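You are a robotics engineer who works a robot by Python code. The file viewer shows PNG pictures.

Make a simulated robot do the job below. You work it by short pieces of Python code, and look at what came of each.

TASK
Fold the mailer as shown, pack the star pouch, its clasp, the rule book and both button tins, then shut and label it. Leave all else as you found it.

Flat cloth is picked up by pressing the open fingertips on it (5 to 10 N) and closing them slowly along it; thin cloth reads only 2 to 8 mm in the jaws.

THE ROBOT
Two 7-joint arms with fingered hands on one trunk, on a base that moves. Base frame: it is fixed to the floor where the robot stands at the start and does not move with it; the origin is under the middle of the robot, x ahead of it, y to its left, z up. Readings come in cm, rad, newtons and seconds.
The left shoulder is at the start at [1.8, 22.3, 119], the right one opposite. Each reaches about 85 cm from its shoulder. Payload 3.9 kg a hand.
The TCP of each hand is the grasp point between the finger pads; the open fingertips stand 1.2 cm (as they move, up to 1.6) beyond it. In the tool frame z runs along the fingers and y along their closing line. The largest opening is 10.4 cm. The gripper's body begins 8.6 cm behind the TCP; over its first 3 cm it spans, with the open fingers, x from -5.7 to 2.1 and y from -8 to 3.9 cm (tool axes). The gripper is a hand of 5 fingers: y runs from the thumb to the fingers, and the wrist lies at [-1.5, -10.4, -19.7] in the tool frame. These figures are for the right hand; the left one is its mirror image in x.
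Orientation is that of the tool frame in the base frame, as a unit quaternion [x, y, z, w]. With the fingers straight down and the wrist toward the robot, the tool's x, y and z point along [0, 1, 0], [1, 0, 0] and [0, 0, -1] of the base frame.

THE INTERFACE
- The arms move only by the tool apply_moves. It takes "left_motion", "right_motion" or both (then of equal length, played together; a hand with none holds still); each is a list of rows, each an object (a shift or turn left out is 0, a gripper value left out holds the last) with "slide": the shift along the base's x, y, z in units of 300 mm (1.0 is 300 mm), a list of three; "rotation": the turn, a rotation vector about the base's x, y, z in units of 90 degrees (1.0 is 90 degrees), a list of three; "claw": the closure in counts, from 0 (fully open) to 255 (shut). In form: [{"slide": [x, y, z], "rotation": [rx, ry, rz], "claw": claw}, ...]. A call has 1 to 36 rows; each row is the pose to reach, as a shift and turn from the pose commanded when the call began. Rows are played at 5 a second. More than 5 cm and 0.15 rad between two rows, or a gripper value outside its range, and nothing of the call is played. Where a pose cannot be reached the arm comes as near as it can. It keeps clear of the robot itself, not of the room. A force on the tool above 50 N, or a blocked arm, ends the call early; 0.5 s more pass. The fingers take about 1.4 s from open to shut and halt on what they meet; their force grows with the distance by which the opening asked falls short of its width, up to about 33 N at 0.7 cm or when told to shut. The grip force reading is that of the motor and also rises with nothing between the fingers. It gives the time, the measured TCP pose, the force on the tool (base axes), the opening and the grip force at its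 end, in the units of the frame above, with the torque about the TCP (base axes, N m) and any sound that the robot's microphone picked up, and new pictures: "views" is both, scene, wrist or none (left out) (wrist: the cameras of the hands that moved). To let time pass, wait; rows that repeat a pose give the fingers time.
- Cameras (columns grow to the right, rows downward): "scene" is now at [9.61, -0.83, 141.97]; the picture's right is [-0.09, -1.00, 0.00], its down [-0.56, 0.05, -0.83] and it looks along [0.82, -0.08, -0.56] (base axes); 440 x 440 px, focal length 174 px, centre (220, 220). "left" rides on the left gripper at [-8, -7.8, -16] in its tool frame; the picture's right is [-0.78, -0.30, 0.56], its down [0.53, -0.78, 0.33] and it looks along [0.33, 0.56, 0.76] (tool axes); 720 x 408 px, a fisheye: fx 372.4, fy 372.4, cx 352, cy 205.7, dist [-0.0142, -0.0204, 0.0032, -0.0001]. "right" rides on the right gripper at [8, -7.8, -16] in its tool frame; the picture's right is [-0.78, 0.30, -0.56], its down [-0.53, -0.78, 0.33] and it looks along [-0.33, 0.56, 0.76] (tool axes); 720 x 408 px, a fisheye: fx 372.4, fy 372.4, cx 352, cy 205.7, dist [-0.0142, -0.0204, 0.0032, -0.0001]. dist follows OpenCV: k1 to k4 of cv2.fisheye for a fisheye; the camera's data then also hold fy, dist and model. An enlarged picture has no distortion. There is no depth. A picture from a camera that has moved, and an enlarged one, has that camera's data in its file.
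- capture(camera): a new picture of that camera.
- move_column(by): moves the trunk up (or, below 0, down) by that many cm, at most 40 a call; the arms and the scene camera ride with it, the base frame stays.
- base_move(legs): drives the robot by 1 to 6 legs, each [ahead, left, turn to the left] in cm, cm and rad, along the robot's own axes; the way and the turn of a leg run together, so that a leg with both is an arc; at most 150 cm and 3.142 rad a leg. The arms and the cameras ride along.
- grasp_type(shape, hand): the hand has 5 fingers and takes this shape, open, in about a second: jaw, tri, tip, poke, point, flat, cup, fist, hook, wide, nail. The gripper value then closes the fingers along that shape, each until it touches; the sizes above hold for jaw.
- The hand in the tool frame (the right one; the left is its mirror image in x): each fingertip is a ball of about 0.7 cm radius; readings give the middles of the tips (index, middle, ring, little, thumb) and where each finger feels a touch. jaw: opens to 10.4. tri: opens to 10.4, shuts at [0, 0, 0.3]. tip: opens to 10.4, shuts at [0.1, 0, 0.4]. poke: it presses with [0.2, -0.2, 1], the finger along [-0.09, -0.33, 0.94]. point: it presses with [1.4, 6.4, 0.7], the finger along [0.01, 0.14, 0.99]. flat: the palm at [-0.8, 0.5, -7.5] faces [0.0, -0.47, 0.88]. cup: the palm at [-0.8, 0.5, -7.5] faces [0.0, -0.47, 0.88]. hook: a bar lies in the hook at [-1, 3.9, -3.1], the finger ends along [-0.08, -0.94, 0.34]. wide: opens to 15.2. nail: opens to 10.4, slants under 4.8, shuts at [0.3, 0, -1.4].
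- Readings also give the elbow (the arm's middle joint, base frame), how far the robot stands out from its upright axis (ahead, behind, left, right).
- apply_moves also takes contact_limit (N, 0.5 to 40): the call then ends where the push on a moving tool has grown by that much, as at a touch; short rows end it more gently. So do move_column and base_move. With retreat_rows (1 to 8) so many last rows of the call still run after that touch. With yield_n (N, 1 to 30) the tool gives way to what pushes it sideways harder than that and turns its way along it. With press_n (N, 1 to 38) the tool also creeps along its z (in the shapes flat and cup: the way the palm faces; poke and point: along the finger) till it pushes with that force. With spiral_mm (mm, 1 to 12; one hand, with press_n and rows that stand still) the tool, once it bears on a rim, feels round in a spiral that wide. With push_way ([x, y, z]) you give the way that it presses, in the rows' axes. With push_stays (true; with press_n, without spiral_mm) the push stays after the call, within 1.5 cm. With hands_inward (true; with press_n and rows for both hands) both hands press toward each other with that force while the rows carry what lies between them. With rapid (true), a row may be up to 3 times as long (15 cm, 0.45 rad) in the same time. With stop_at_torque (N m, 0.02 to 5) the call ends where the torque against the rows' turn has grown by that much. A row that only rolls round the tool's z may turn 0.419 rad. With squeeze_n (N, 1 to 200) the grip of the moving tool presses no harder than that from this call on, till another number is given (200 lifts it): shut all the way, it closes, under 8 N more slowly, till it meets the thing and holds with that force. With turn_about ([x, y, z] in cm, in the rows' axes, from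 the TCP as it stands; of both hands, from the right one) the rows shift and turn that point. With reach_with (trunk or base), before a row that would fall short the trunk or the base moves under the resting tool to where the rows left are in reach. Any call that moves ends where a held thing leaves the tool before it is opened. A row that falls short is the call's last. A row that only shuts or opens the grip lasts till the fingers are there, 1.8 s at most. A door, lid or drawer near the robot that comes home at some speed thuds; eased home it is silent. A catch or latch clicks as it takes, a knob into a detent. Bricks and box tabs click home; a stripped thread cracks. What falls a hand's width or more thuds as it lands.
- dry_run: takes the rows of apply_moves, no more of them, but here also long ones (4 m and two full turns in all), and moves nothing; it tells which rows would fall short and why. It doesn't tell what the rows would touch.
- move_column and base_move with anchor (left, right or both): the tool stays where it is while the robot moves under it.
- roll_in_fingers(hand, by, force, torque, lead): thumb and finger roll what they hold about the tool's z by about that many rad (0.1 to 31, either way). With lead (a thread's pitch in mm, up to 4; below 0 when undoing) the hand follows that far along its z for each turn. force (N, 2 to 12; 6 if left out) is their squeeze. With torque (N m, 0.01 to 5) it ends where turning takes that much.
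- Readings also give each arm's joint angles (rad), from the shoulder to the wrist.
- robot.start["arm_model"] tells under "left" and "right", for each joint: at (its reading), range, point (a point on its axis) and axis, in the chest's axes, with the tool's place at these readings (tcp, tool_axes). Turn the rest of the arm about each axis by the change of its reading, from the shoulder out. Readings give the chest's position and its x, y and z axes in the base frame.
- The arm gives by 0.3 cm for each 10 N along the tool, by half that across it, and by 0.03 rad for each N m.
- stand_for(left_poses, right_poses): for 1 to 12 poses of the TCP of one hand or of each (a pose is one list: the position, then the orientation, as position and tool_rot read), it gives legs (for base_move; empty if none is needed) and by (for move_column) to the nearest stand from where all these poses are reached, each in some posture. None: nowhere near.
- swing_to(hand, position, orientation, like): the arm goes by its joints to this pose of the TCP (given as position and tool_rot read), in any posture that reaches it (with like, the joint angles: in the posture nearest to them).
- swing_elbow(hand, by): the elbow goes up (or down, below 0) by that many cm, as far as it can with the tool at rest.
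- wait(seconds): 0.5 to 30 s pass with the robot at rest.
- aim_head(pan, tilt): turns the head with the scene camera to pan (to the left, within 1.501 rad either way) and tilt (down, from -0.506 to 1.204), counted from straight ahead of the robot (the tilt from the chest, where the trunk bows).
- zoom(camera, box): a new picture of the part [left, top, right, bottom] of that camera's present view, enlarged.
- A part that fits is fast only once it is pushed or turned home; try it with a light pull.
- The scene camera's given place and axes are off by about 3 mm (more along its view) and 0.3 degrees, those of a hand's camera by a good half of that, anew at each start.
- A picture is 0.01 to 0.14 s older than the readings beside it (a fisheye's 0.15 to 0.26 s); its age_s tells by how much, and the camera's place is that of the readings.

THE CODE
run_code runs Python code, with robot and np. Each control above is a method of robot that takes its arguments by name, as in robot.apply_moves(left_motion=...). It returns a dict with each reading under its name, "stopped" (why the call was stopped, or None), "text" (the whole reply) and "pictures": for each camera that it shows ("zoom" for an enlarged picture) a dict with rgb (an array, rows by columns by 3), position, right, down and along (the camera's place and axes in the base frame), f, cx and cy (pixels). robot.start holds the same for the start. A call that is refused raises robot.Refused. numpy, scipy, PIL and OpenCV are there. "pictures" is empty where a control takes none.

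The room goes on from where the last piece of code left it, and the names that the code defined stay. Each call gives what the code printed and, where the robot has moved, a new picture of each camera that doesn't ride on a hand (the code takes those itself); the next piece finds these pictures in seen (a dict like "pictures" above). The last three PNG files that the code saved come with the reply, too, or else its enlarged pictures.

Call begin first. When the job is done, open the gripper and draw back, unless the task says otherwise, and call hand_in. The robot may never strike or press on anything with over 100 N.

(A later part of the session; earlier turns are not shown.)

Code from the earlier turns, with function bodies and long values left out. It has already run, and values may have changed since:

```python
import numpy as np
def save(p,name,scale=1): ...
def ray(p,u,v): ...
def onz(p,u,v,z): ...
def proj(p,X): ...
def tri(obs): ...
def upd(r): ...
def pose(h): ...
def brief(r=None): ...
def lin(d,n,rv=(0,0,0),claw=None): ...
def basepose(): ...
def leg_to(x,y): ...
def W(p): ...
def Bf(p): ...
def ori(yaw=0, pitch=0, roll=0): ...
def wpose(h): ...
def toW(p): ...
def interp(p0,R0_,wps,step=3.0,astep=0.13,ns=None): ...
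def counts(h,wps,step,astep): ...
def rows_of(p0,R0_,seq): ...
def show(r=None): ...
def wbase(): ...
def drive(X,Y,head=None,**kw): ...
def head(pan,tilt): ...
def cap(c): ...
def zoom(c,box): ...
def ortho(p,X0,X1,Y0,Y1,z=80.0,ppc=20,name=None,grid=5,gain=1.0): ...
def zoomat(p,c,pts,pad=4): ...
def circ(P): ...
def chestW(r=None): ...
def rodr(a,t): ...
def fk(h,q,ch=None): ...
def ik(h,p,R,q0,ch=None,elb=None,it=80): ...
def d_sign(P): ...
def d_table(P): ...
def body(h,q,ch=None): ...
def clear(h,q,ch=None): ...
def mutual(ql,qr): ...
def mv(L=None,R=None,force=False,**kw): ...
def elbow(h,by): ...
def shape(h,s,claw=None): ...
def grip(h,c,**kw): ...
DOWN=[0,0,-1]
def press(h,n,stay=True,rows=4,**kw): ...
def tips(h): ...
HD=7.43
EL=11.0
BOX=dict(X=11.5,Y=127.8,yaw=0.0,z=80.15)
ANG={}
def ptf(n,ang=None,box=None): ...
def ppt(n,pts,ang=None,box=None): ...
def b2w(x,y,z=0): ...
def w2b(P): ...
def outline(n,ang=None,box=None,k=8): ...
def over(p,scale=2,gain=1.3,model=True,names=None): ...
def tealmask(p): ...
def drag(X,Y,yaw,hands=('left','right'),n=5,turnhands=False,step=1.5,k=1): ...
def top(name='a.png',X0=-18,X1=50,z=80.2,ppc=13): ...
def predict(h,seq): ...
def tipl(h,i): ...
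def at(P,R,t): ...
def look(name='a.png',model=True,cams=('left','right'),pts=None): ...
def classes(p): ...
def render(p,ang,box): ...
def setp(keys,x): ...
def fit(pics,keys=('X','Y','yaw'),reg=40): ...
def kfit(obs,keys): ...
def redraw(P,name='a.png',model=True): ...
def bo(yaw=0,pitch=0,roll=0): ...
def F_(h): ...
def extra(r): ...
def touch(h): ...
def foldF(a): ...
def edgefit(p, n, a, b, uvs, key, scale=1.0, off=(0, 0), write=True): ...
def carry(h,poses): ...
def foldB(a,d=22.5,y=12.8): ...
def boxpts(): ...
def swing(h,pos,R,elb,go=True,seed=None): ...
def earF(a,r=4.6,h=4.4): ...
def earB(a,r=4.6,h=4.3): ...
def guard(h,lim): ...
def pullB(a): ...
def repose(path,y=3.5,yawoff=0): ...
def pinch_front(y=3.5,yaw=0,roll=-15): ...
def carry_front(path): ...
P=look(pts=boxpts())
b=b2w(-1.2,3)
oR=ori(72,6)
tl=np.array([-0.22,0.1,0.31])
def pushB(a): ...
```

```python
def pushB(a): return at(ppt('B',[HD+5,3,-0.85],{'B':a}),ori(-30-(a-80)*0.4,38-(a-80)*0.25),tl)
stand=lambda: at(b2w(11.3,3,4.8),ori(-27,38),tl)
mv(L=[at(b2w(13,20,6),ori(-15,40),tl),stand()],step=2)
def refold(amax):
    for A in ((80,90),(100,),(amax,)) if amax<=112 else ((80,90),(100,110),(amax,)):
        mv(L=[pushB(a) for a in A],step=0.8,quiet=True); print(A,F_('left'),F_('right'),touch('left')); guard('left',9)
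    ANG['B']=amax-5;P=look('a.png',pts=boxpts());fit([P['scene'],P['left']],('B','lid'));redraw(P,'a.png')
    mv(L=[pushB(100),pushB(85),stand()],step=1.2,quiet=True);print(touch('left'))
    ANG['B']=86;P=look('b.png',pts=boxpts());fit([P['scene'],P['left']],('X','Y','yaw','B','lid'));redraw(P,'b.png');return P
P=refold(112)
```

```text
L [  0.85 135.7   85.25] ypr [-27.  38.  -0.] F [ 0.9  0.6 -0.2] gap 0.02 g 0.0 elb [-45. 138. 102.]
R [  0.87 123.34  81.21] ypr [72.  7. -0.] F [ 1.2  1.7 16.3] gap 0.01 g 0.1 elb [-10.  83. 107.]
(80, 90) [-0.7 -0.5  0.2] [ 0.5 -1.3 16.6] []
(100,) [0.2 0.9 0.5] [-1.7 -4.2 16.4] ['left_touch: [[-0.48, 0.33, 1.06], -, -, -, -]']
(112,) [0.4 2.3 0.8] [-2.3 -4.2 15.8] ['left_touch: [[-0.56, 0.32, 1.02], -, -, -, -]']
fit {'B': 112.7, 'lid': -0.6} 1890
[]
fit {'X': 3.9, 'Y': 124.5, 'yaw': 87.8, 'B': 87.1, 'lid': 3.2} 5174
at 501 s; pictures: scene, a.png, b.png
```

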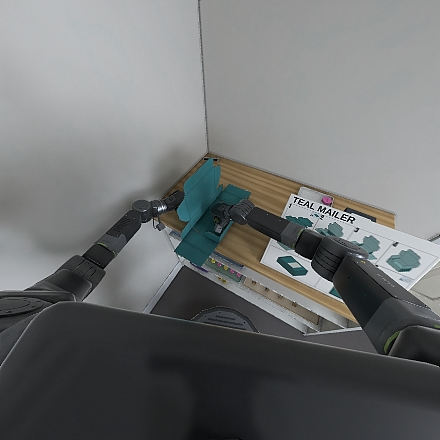

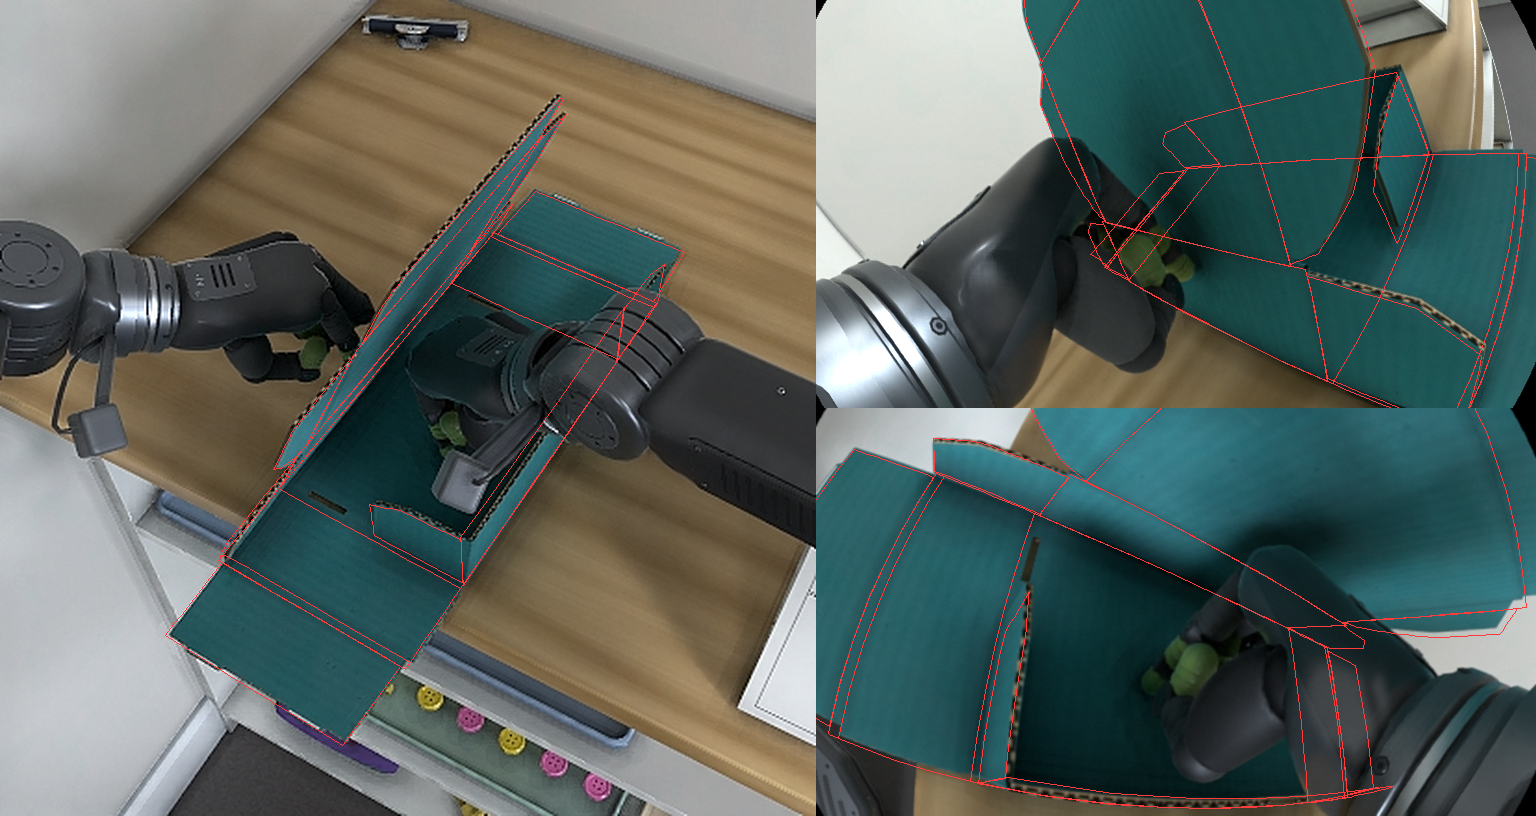

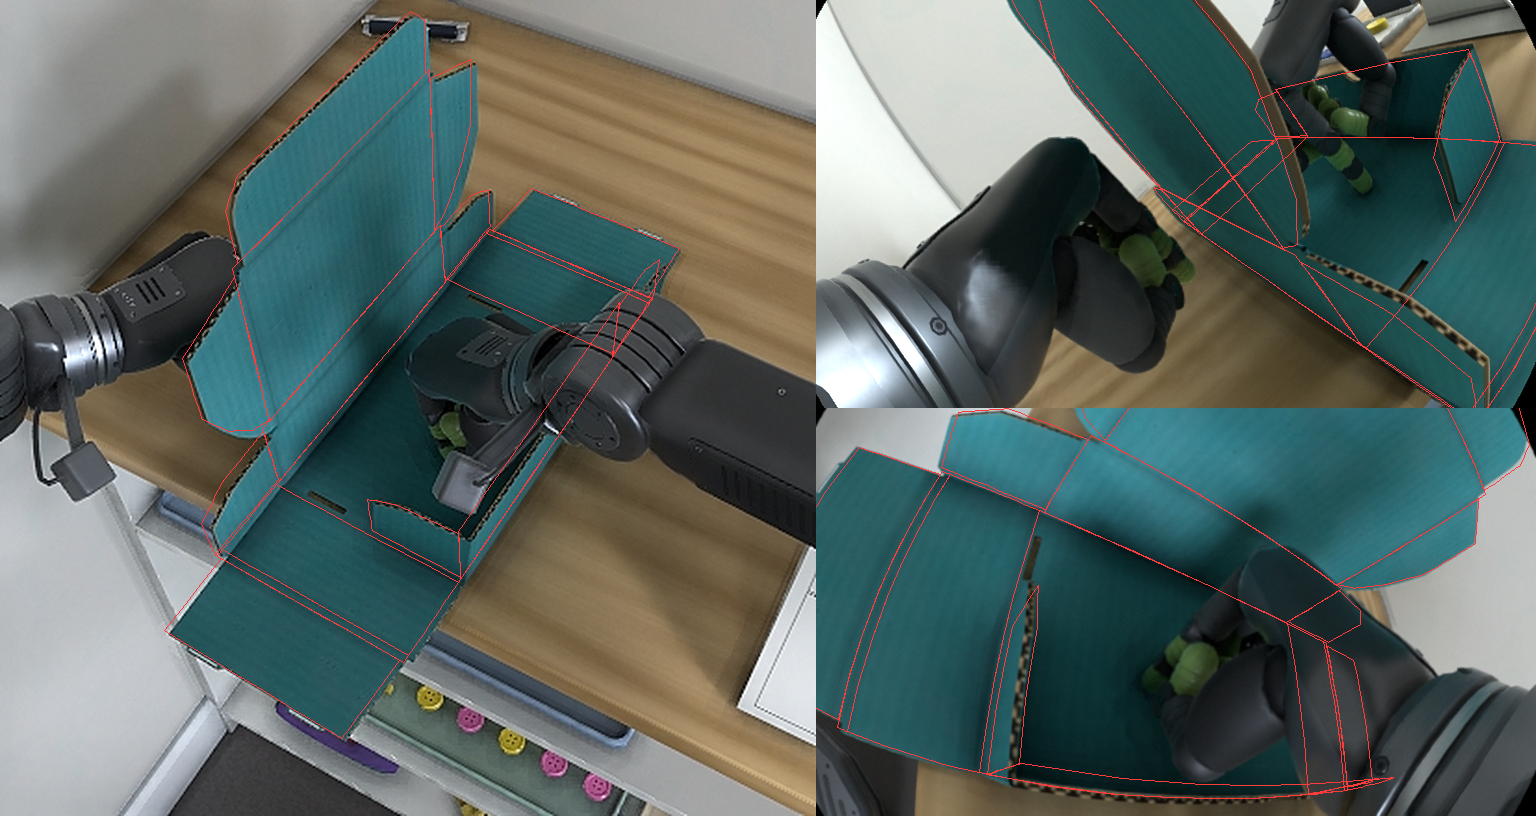

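```python
BOX.update(X=3.6,Y=124.1,yaw=87.4)
mv(L=[at(b2w(13,23,8),ori(-15,40),tl)],step=2,quiet=True)
shape('left','point')
ANG.update(B=90,lid=0)
P=look(pts=boxpts());fit(P.values(),('B','lid'))
tl=np.array([-1.38,6.15,0.08])
def earB(a,r=5.0,h=3.9): return at(ppt('eBL',[HD+h,EL+r,-0.85],{**ANG,'B':89.5,'eBL':a}),ori(-12+23*min(a,100)/100,45),tl)
o0=ori(-12,45)
mv(L=[at(b2w(9.5,22,6),o0,tl),at(b2w(9.3,20.5,4),o0,tl),at(b2w(9.0,16,3.9),o0,tl)],step=2,quiet=True)
for a in (0,10,20,32,45):
    mv(L=[earB(a)],step=0.6,quiet=True); print(a,F_('left'),F_('right'),touch('left')); guard('left',3.5)
ANG['eBL']=45
P=look('a.png',pts=boxpts())
```

```text
fit {'B': 88.8, 'lid': 0.9} 3589
0 [-0.8  0.3 -0.5] [ 1.5 -0.6 15.2] []
10 [0.4 0.2 1. ] [ 2.4  0.9 14.9] ['left_touch: [[-1.83, 6.63, 0.6], -, -, -, -]']
20 [ 0.1  0.7 -0.5] [ 3.3  1.6 16.4] ['left_touch: [[-1.88, 6.82, 0.51], -, -, -, -]']
32 [-1.2  3.5  0.1] [ 2.7  3.2 14.8] ['left_touch: [[-1.69, 6.73, 0.59], -, -, -, -]']
Traceback (most recent call last):
  File "code83", line 12, in <module>
    mv(L=[earB(a)],step=0.6,quiet=True); print(a,F_('left'),F_('right'),touch('left')); guard('left',3.5)
                                                                                        ~~~~~^^^^^^^^^^^^
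  File "code75", line 4, in guard
    if f>lim: raise RuntimeError('force %.1f on %s'%(f,h))
              ^^^^^^^^^^^^^^^^^^^^^^^^^^^^^^^^^^^^^^^^^^^^
RuntimeError: force 3.7 on left
at 511 s; pictures: scene, a.png
```

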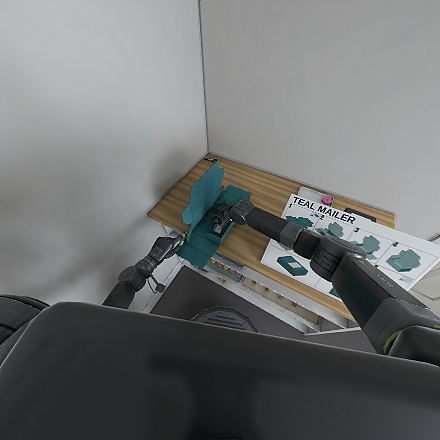

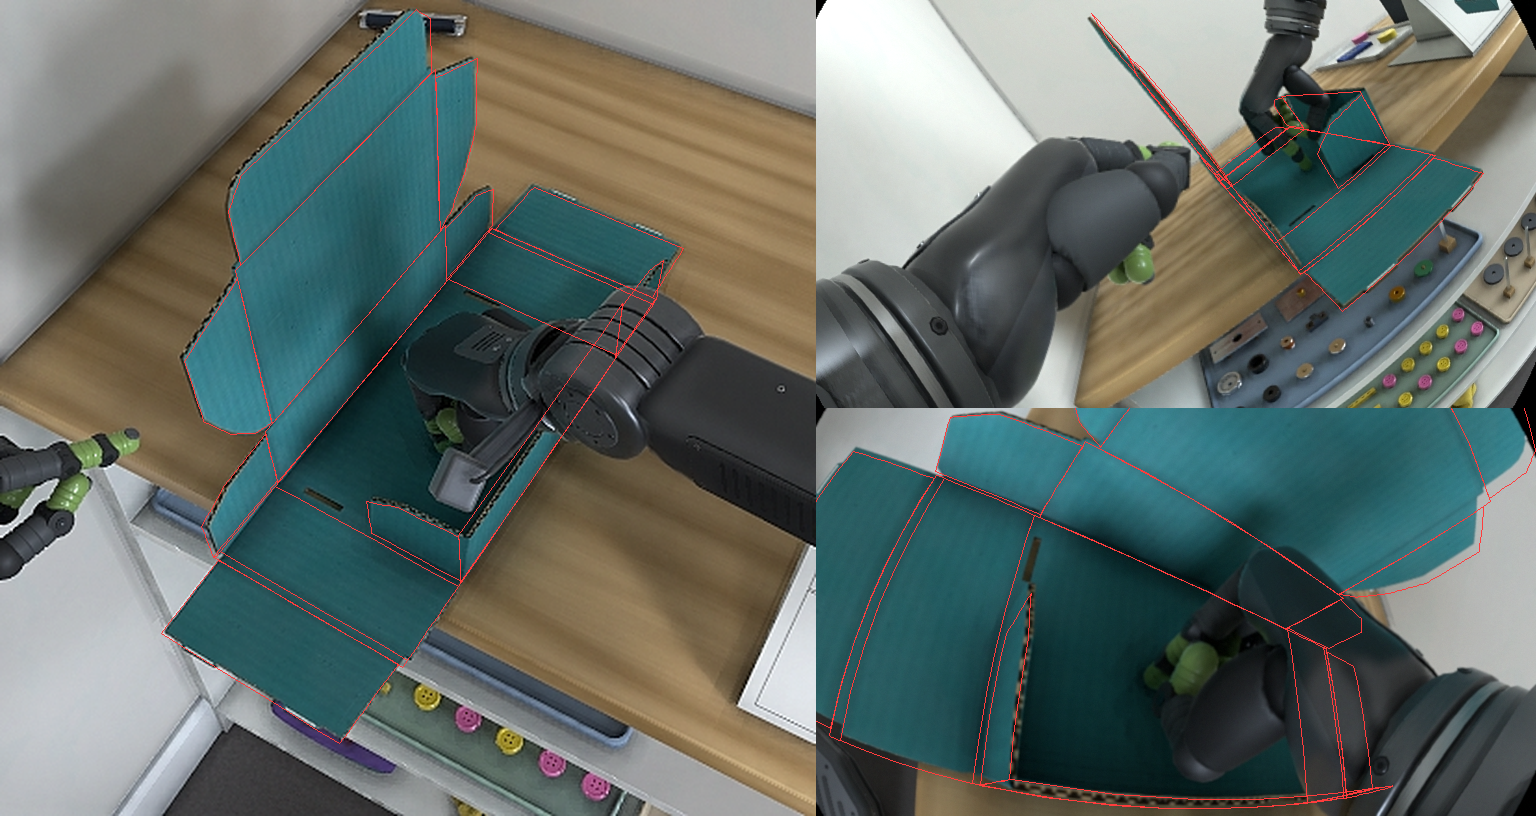

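```python
ANG['eBL']=15;ANG['B']=100
P=look('a.png',pts=boxpts(),model=False)
Z=zoomat(cap('scene'),'scene',[b2w(x,y,z) for x in(0,10) for y in(8,20) for z in(0,7)]); over(Z,2,1.4,False).save('b.png')
```

```text
at 511 s; pictures: a.png, b.png
```

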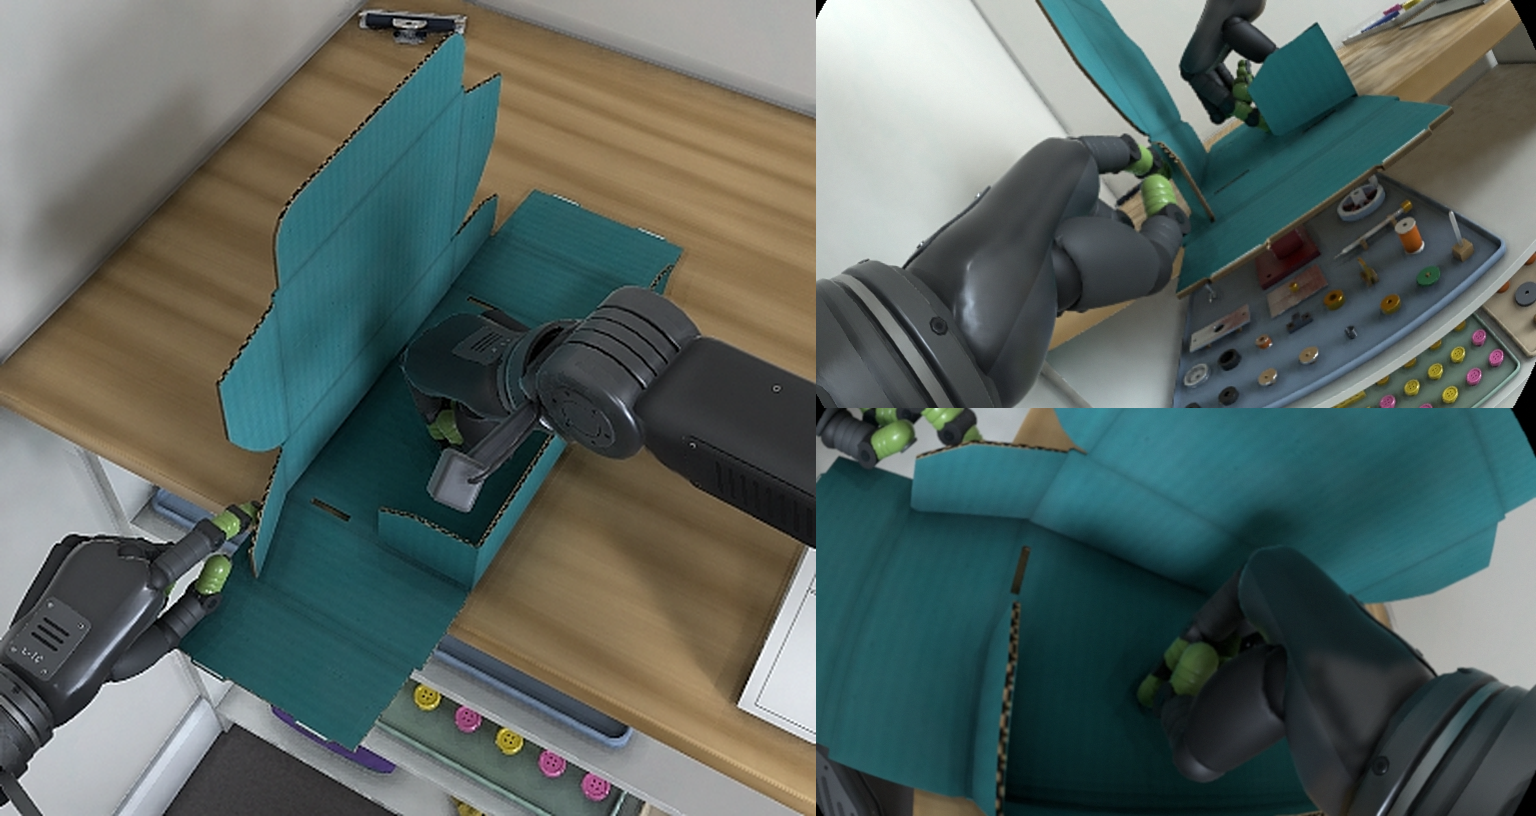

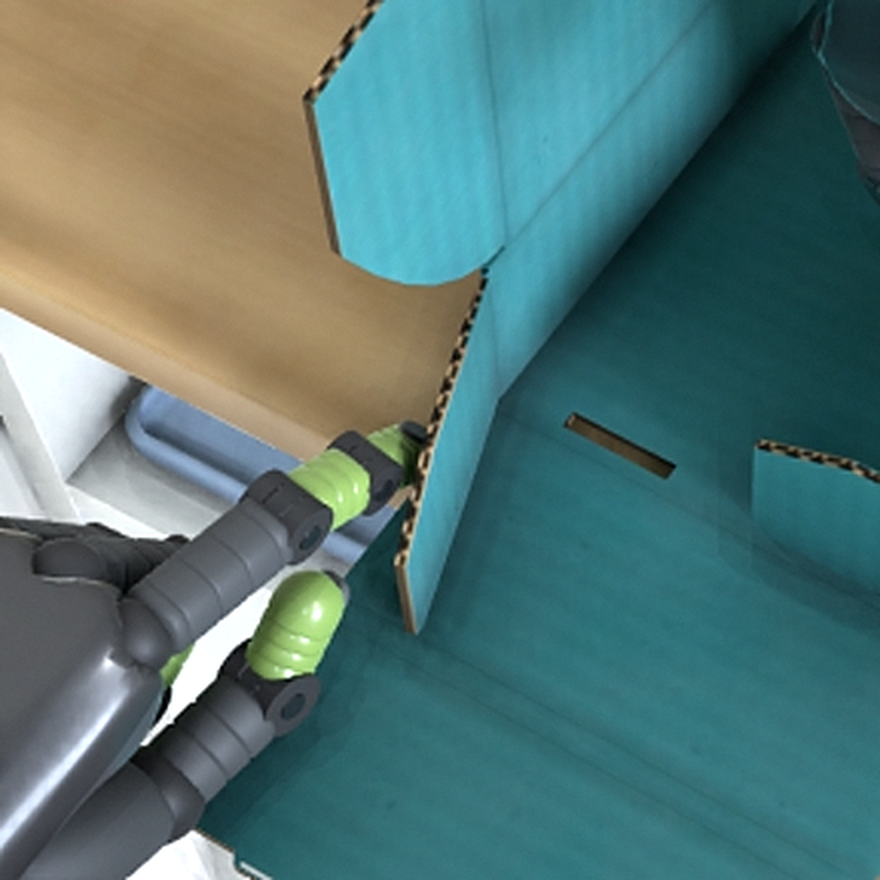

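```python
mv(L=[earB(15),earB(-5),at(b2w(9.3,21,4.5),o0,tl)],step=1,quiet=True)
q,R=wpose('right')
mv(R=[(q+[0,0,1.2],None)],quiet=True)
ANG.update(eBL=0,B=92)
P=look(pts=boxpts());fit(P.values(),('X','Y','yaw','B'))
b=b2w(1.5,3);oR=ori(78,12)
mv(R=[([b[0],b[1],82.3],oR)],quiet=True)
b=b2w(4.3,3)
mv(R=[([b[0],b[1],81.9],oR)],step=0.7,quiet=True)
press('right',14,rows=5);print(touch('right'))
P=look(pts=boxpts());fit(P.values(),('X','Y','yaw','B','lid'));redraw(P)
```

```text
fit {'X': 3.5, 'Y': 124.5, 'yaw': 88.8, 'B': 87.7} 3289
L [-21.01 136.65  80.41] ypr [-12.  45.   0.] F [-0.1  0.1 -0.2] gap 0.0 g 0.0 elb [-65. 130. 100.]
R [  0.83 128.97  81.37] ypr [78. 13.  0.] F [ 0.5 -2.  15.2] gap 0.01 g 0.0 elb [-12.  88. 108.]
['right_touch: [[0.48, 0.08, 0.96], -, -, -, -]']
fit {'X': 3.6, 'Y': 124.5, 'yaw': 88.7, 'B': 87.5, 'lid': 1.0} 2439
at 519 s; pictures: scene, a.png
```

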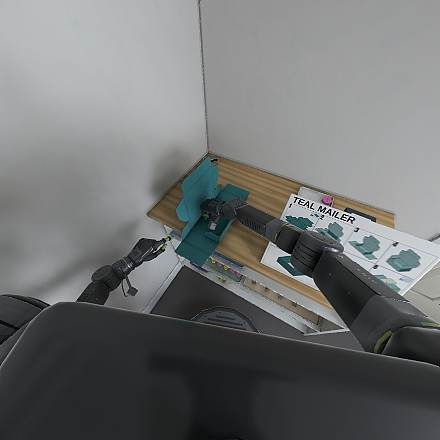

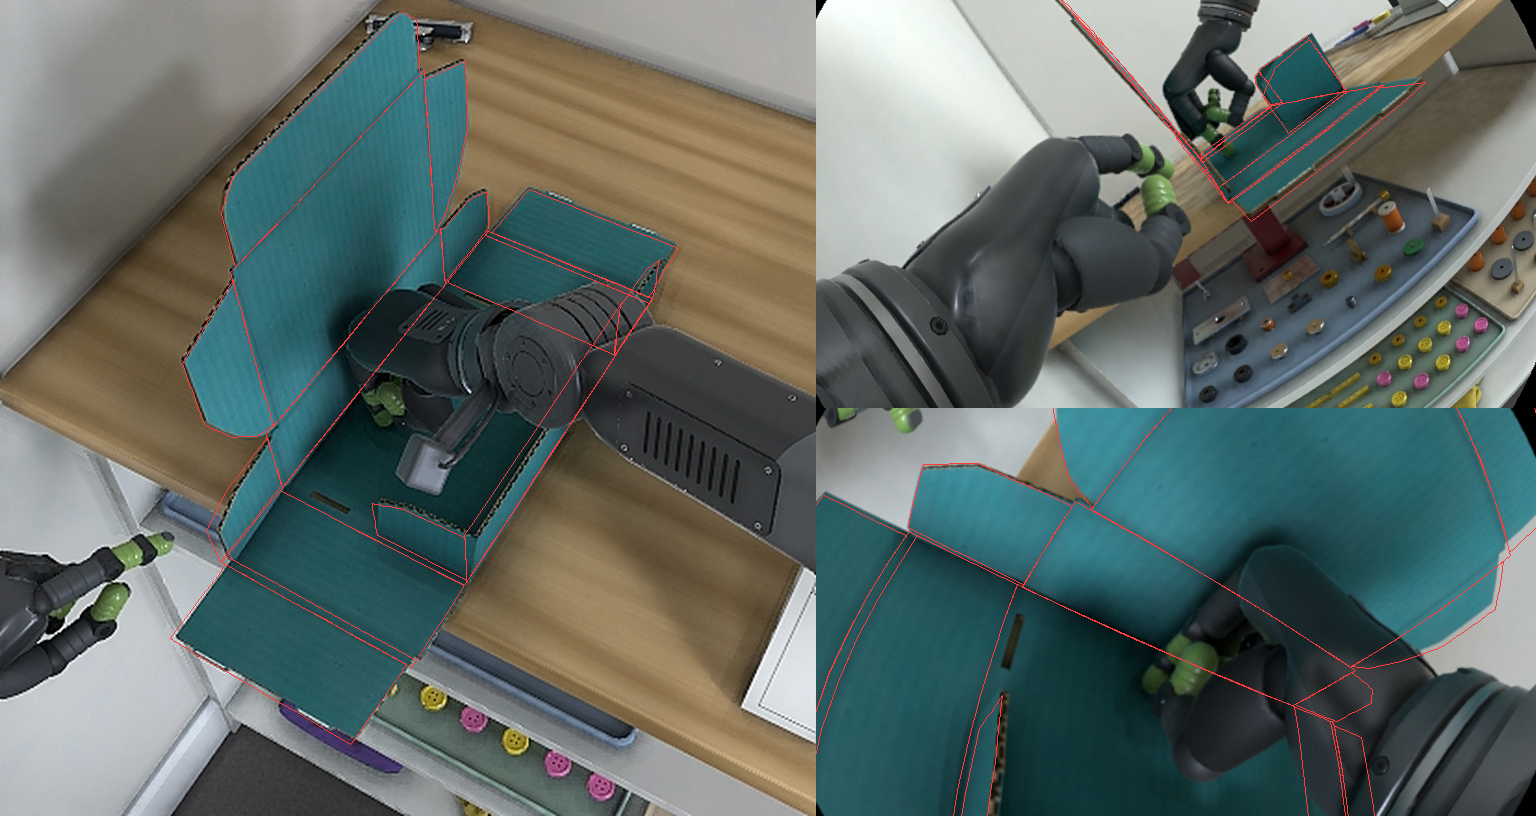

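```python
q,R=wpose('right')
mv(R=[(q,ori(78,3))],astep=0.05,press_n=14,push_way=DOWN,push_stays=True);print(touch('right'))
P=look(pts=boxpts());fit(P.values(),('B','lid'))
Bn=ANG['B']
def earB(a,r=4.8,h=3.9): return at(ppt('eBL',[HD+h,EL+r,-0.85],{**ANG,'B':Bn+1,'eBL':a}),ori(-12+23*min(a,100)/100,45),tl)
mv(L=[at(b2w(9.3,16,3.9),o0,tl)],step=2,quiet=True)
for a in (0,10,20,32,45,60):
    mv(L=[earB(a)],step=0.6,quiet=True); print(a,F_('left'),F_('right'),touch('left'),touch('right')); guard('left',3.5)
ANG['eBL']=60
P=look('a.png',pts=boxpts())
```

```text
L [-20.92 136.68  80.31] ypr [-12.  45.   0.] F [0.4 0.1 0.7] gap 0.0 g 0.2 elb [-65. 130. 100.]
R [  0.81 129.02  81.24] ypr [78.  3. -0.] F [ 1.3 -1.6 13.5] gap 0.01 g 0.0 elb [-12.  91. 110.]
['right_touch: [[0.48, 0.16, 0.99], -, -, -, -]']
fit {'B': 80.2, 'lid': -0.1} 2778
0 [0.8 0.9 0.1] [ 1.1 -3.8 14.3] [] ['right_touch: [[0.46, 0.33, 1.05], -, -, -, -]']
10 [-0.2 -0.3  0.5] [ 0.6 -3.2 13.7] ['left_touch: [[-1.87, 6.8, 0.53], -, -, -, -]'] ['right_touch: [[0.46, 0.4, 1.13], [-0.98, 4.03, -2.79], -, -, -]']
20 [-0.6  0.6  0.1] [ 2.9 -0.8 12.8] ['left_touch: [[-1.74, 6.67, 0.64], -, -, -, -]'] ['right_touch: [[0.44, 0.19, 1.12], [-1.01, 4.01, -2.83], -, -, -]']
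32 [-1.6  1.7  0.3] [ 1.8  1.7 12.8] ['left_touch: [[-1.84, 6.66, 0.59], -, -, -, -]'] ['right_touch: [[0.51, 0.1, 0.96], [-0.99, 4.17, -2.78], -, -, -]']
45 [-0.3  0.1 -0.3] [ 1.8  3.1 12.8] ['left_touch: [[-1.92, 6.94, 0.43], -, -, -, -]'] ['right_touch: [[0.56, -0.11, 1.11], [-0.88, 4.05, -2.77], -, -, -]']
60 [-1.2 -0.5  0.7] [ 3.3  4.7 12.6] ['left_touch: [[-1.83, 6.55, 0.6], -, -, -, -]'] ['right_touch: [[0.63, -0.14, 0.9], [-1.0, 3.98, -2.83], -, -, -]']
at 528 s; pictures: scene, a.png
```

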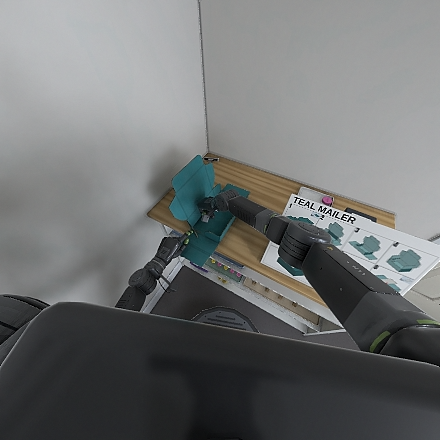

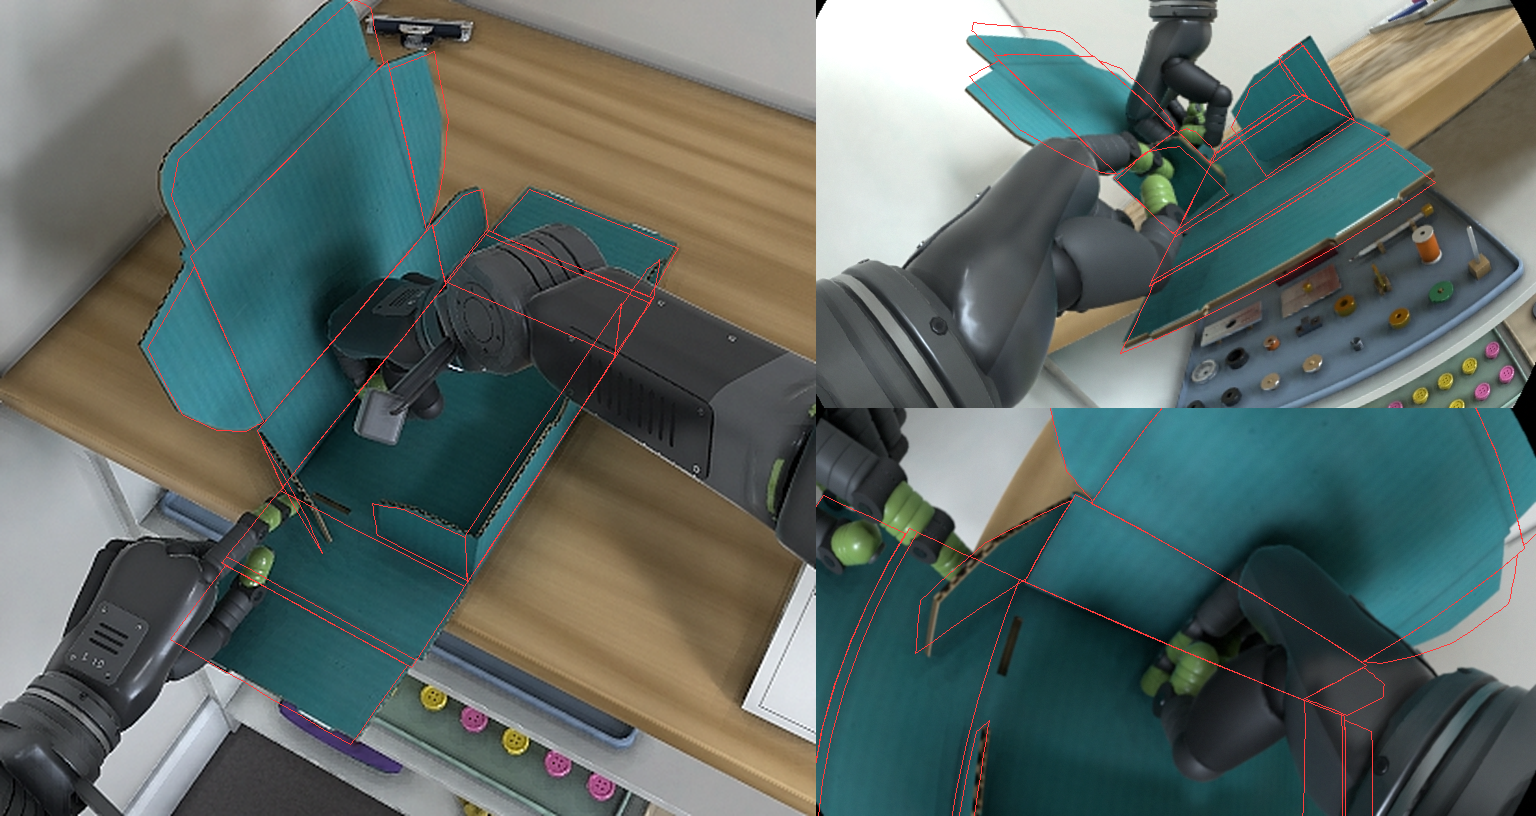

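```python
for a in (75,90,105,118,130):
    mv(L=[earB(a,r=4.5)],step=0.7,quiet=True); print(a,F_('left'),F_('right'),touch('left')); guard('left',3.5)
ANG['eBL']=130
P=look('a.png',pts=boxpts())
mv(L=[earB(110),earB(90),earB(70),at(b2w(2,21,8),ori(0,45),tl)],step=1.5,quiet=True)
q,R=wpose('right')
mv(R=[(q+[0,-0.5,1.5],ori(76,12)),(b2w(-1,-3,2.5),ori(72,8))],step=1.5,quiet=True)
ANG.update(eBL=90,B=88)
P=look('b.png',pts=boxpts());fit(P.values(),('X','Y','yaw','B'));redraw(P,'b.png')
```

```text
75 [-0.4 -0.5  0.2] [ 3.1  4.1 12.2] ['left_touch: [[-1.92, 6.85, 0.46], -, -, -, -]']
90 [-0.3  0.6  0.5] [ 0.5  0.3 15.1] ['left_touch: [[-1.91, 6.78, 0.5], -, -, -, -]']
105 [-0.5  0.8 -0.1] [ 1.   0.2 15.4] ['left_touch: [[-1.0, 6.88, 0.44], -, -, -, -]']
118 [-1.3 -1.   0.1] [ 1.   0.6 15. ] ['left_touch: [[-1.12, 6.95, 0.51], -, -, -, -]']
130 [-1.7  0.4  1. ] [ 0.3  0.2 14. ] ['left_touch: [[-1.07, 6.86, 0.56], -, -, -, -]']
pred right (1.6, 'fore-sign') err 0.0 elb [ -9.  85. 110.] [ 1.    0.07 -1.39  0.85  1.2  -0.52 -0.2 ]
  near: right (1.2, 'fore-sign')
fit {'X': 3.6, 'Y': 124.6, 'yaw': 88.9, 'B': 77.0} 5147
at 537 s; pictures: scene, a.png, b.png
```

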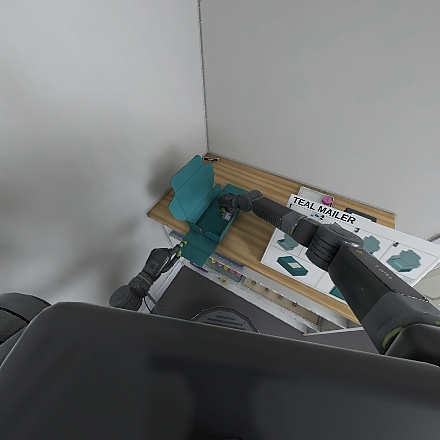

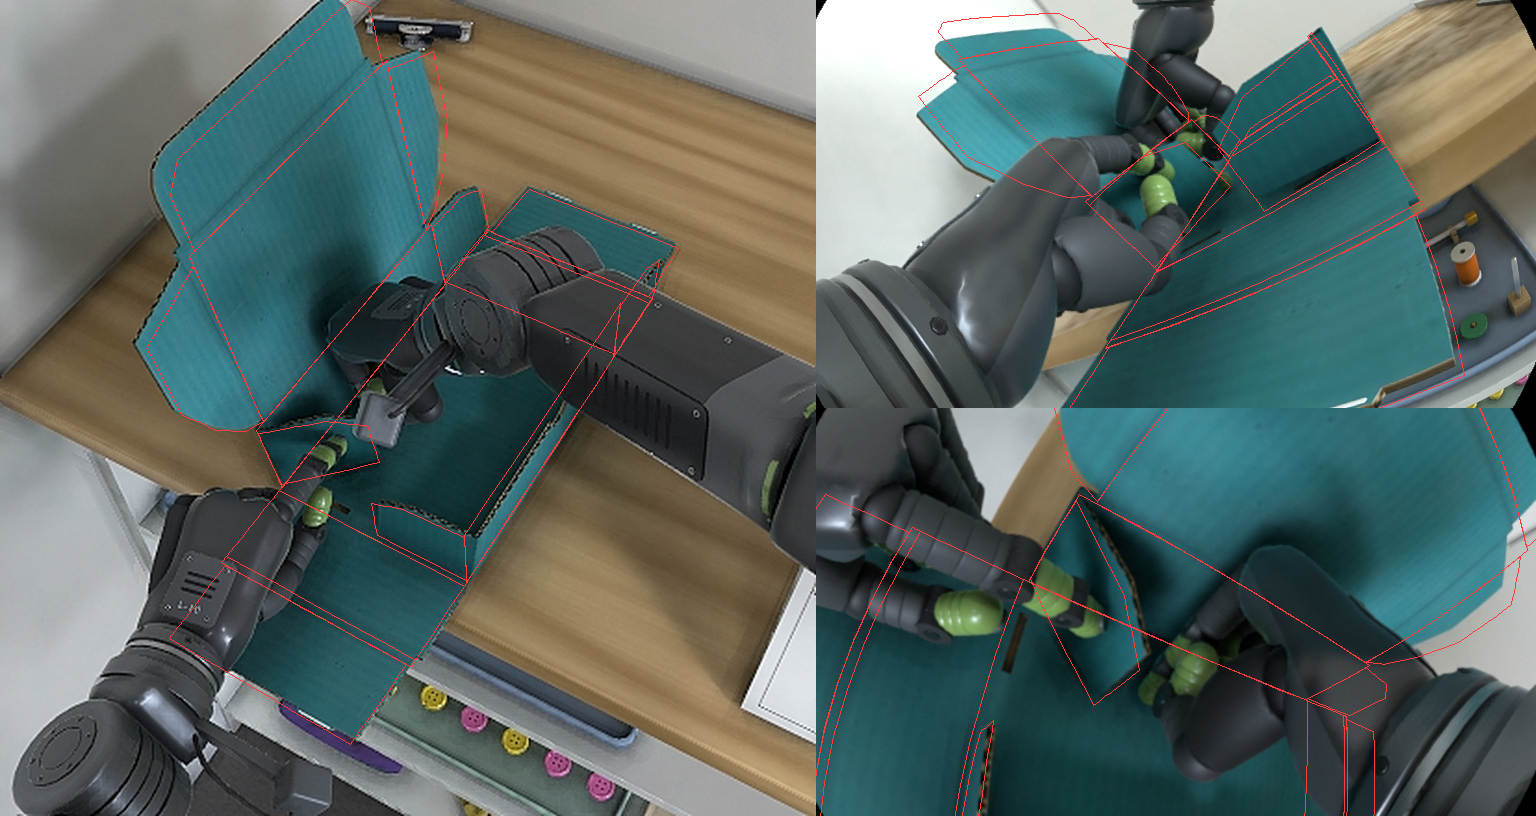

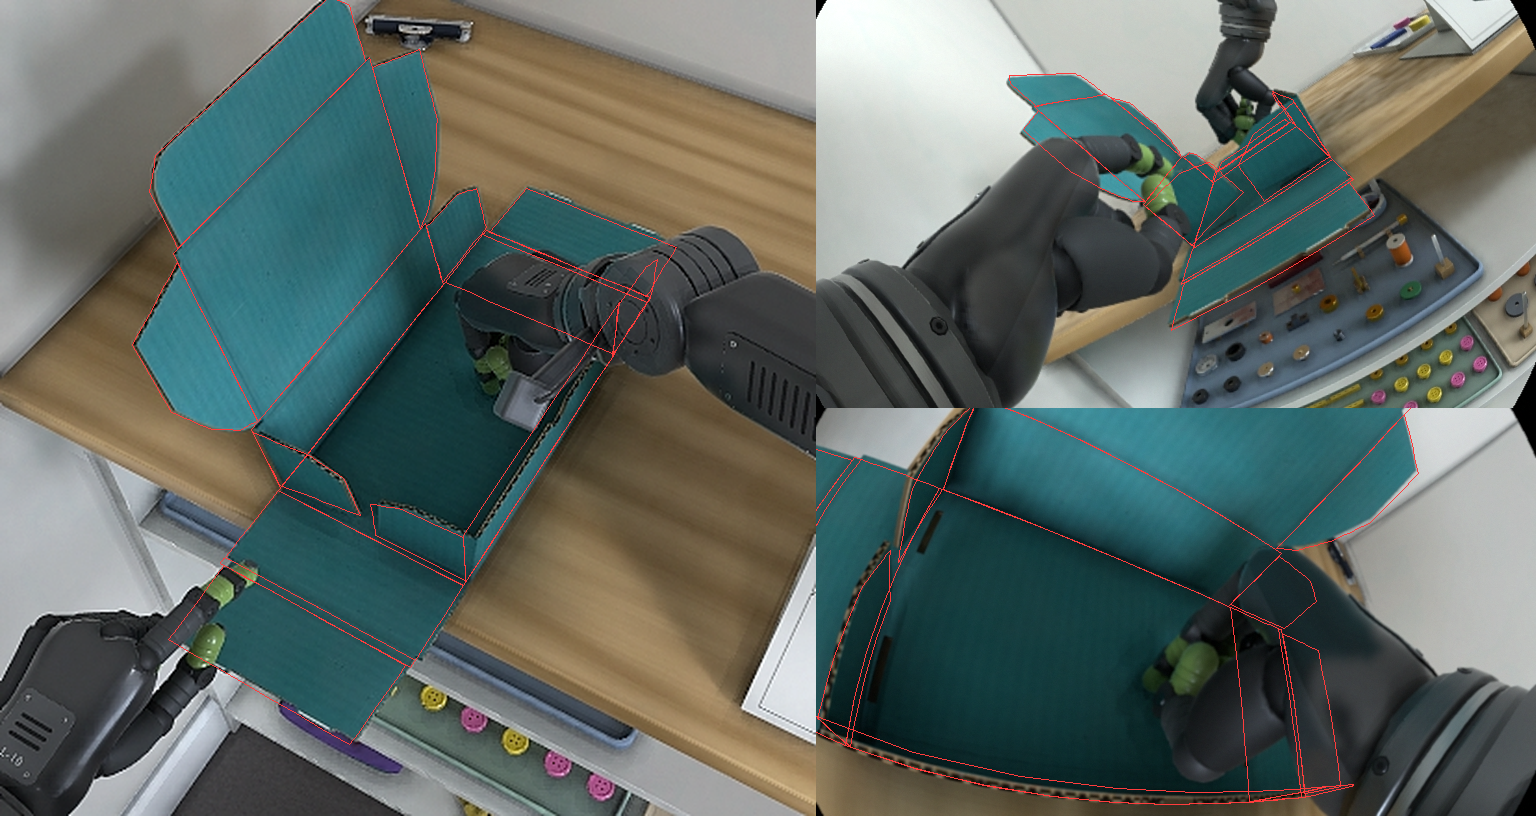

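```python
elbow('right',-5)
b=b2w(-1,-2.5);oR=ori(68,8,-5)
mv(R=[([b[0],b[1],81.9],oR)],quiet=True)
press('right',16,rows=5)
oL=ori(-10,48)
def sideL(o,s,i,d=22.2,pitch=48,x=0):
    tot=o+s+i; off=0.85+max(0,(36-tot)/36)*1.5
    return at(ppt('iL',[x,d,-off],{'oL':o,'sL':s,'iL':i}),ori(-10,pitch),tl)
mv(L=[at(b2w(0,27,6),oL,tl),at(b2w(0,27.5,-2.6),oL,tl)],step=2,quiet=True)
mv(L=[at(b2w(0,22.2,-2.6),oL,tl)],step=1.2,contact_limit=3,quiet=True)
for A in (((0,3,3),(5,7,7)),((15,9,9),(25,9,9)),((38,9,9),(50,9,9)),((62,9,9),(75,9,9))):
    mv(L=[sideL(*a) for a in A],step=1.2,quiet=True); print(A[-1],F_('left'),F_('right'),touch('left')); guard('left',5)
ANG.update(oL=75,sL=9,iL=9)
P=look('a.png',pts=boxpts())
```

```text
L [-21.63 128.23  83.69] ypr [ 0. 45. -0.] F [-0.8 -0.  -0.1] gap 9.6 g 0.0 elb [-70. 120. 101.]
R [  6.67 123.24  81.77] ypr [72.  8.  0.] F [-0.9  0.   0. ] gap 0.01 g 0.1 elb [-13.  86. 105.]
(1.8, 'fore-sign') [0.805, -0.007, -0.913, 0.852, 0.894, -0.702, -0.405]
L [-21.88 128.17  83.8 ] ypr [ 0. 45. -0.] F [-0.2  0.2  0.3] gap 9.6 g 0.2 elb [-70. 120. 101.]
R [  6.12 123.56  81.2 ] ypr [68.  9. -5.] F [ 0.2 -3.4 15.6] gap 0.01 g 0.0 elb [-14.  86. 104.]
(5, 7, 7) [ 0.3 -0.  -0.7] [ 0.3 -4.6 16. ] ['left_touch: [[-1.29, 6.68, -2.23], -, -, -, -]']
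(25, 9, 9) [-0.3  0.3 -1.8] [ 2.4 -0.7 15. ] ['left_touch: [[-1.01, 6.95, -0.34], -, -, -, -]']
(50, 9, 9) [-0.6 -0.4 -0.2] [ 0.5 -3.2 16.8] ['left_touch: [[-0.99, 7.03, 0.47], -, -, -, -]']
(75, 9, 9) [-1.3 -0.3  0.6] [ 0.7 -4.4 15.7] ['left_touch: [[-1.01, 6.8, 0.44], -, -, -, -]']
at 552 s; pictures: scene, a.png
```

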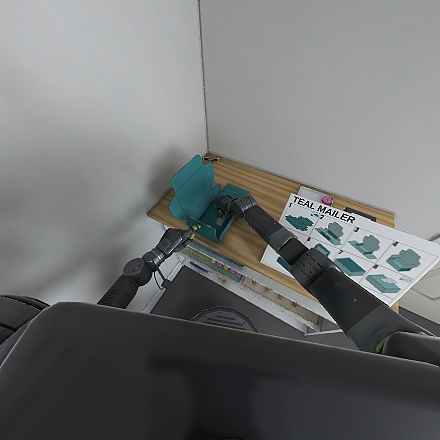

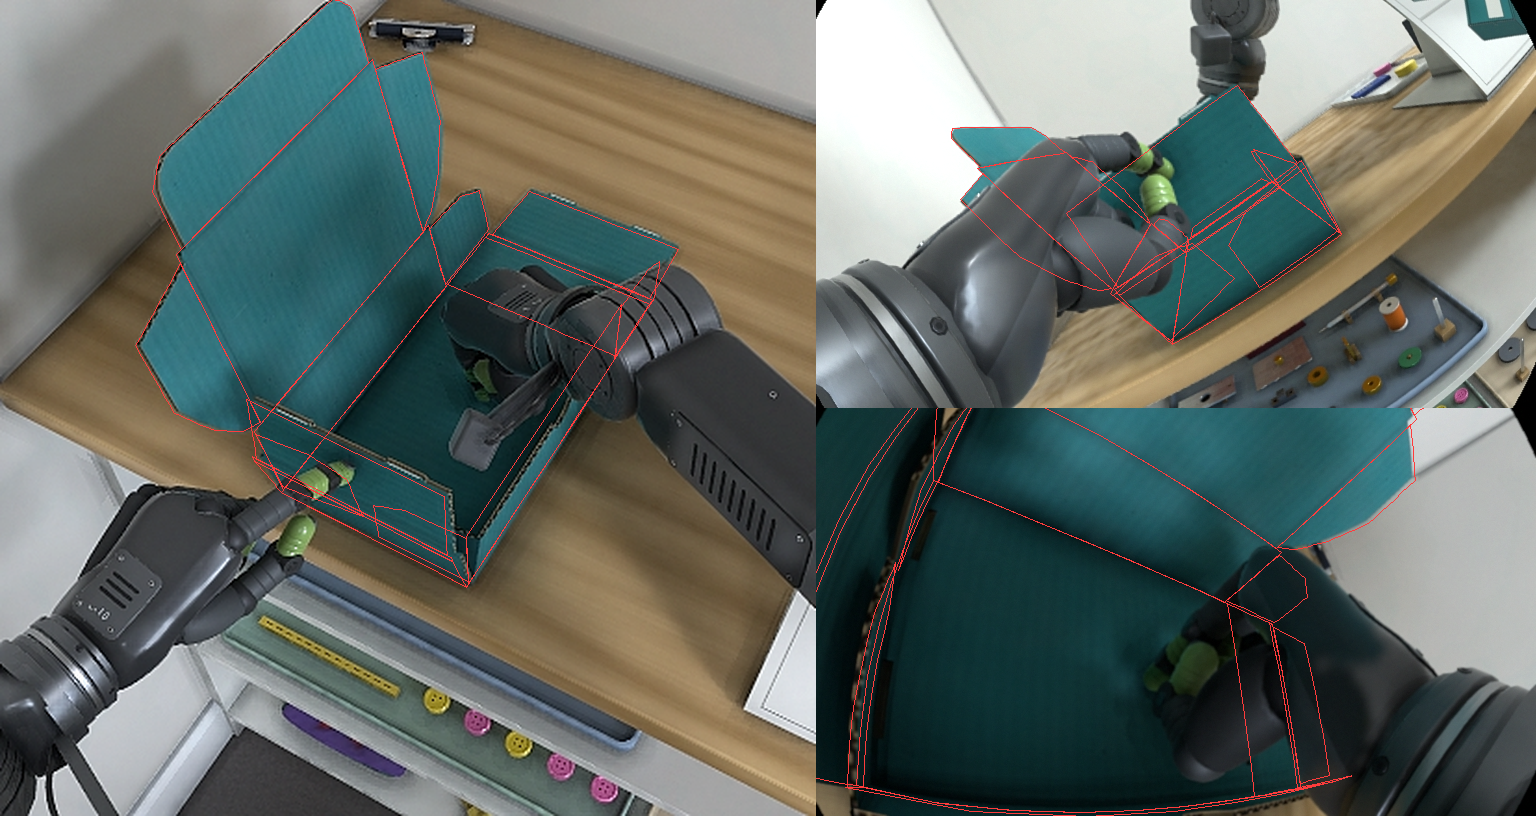

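```python
def sideL(o,s,i,d=22.2,pitch=48,x=0.3,yaw=-2):
    return at(ppt('iL',[x,d,-0.85],{'oL':o,'sL':s,'iL':i}),ori(yaw,pitch),tl)
for a,pt in (((86,10,10),44),((90,18,18),38),((91,28,28),30),((91,37,37),22),((91,45,45),15)):
    mv(L=[sideL(*a,pitch=pt)],step=0.9,astep=0.08,quiet=True); print(a,F_('left'),F_('right'),touch('left')); guard('left',7)
ANG.update(oL=91,sL=45,iL=45)
P=look('a.png',pts=boxpts())
```

```text
(86, 10, 10) [-0.9  0.5  1.3] [ 0.6 -4.4 15.1] ['left_touch: [[-1.06, 6.89, 0.51], -, -, -, -]']
(90, 18, 18) [-2.2  0.1  1.5] [ 0.3 -3.4 15.8] ['left_touch: [[-1.15, 7.17, 0.39], -, -, -, -]']
(91, 28, 28) [-1.2  1.1  1.9] [ 1.2 -3.7 16.7] ['left_touch: [[-1.43, 6.62, 0.47], -, -, -, -]']
pred left (3.5, 'upper-lwall') err 0.7 elb [-48. 146. 112.] [ 0.69  0.98 -1.44  1.98  2.84  0.66 -1.7 ]
(91, 37, 37) [-1.2 -0.1  1.6] [-1.  -3.7 16.5] ['left_touch: [[-1.55, 6.17, 0.54], -, -, -, -]']
pred left (2.7, 'upper-lwall') err 2.0 elb [-39. 147. 121.] [ 1.34  0.86 -2.19  1.96  2.84  0.74 -1.31]
(91, 45, 45) [-0.1 -1.   1.5] [-1.9 -5.5 18. ] ['left_touch: [[-1.48, 6.29, 0.51], -, -, -, -]']
at 557 s; pictures: scene, a.png
```

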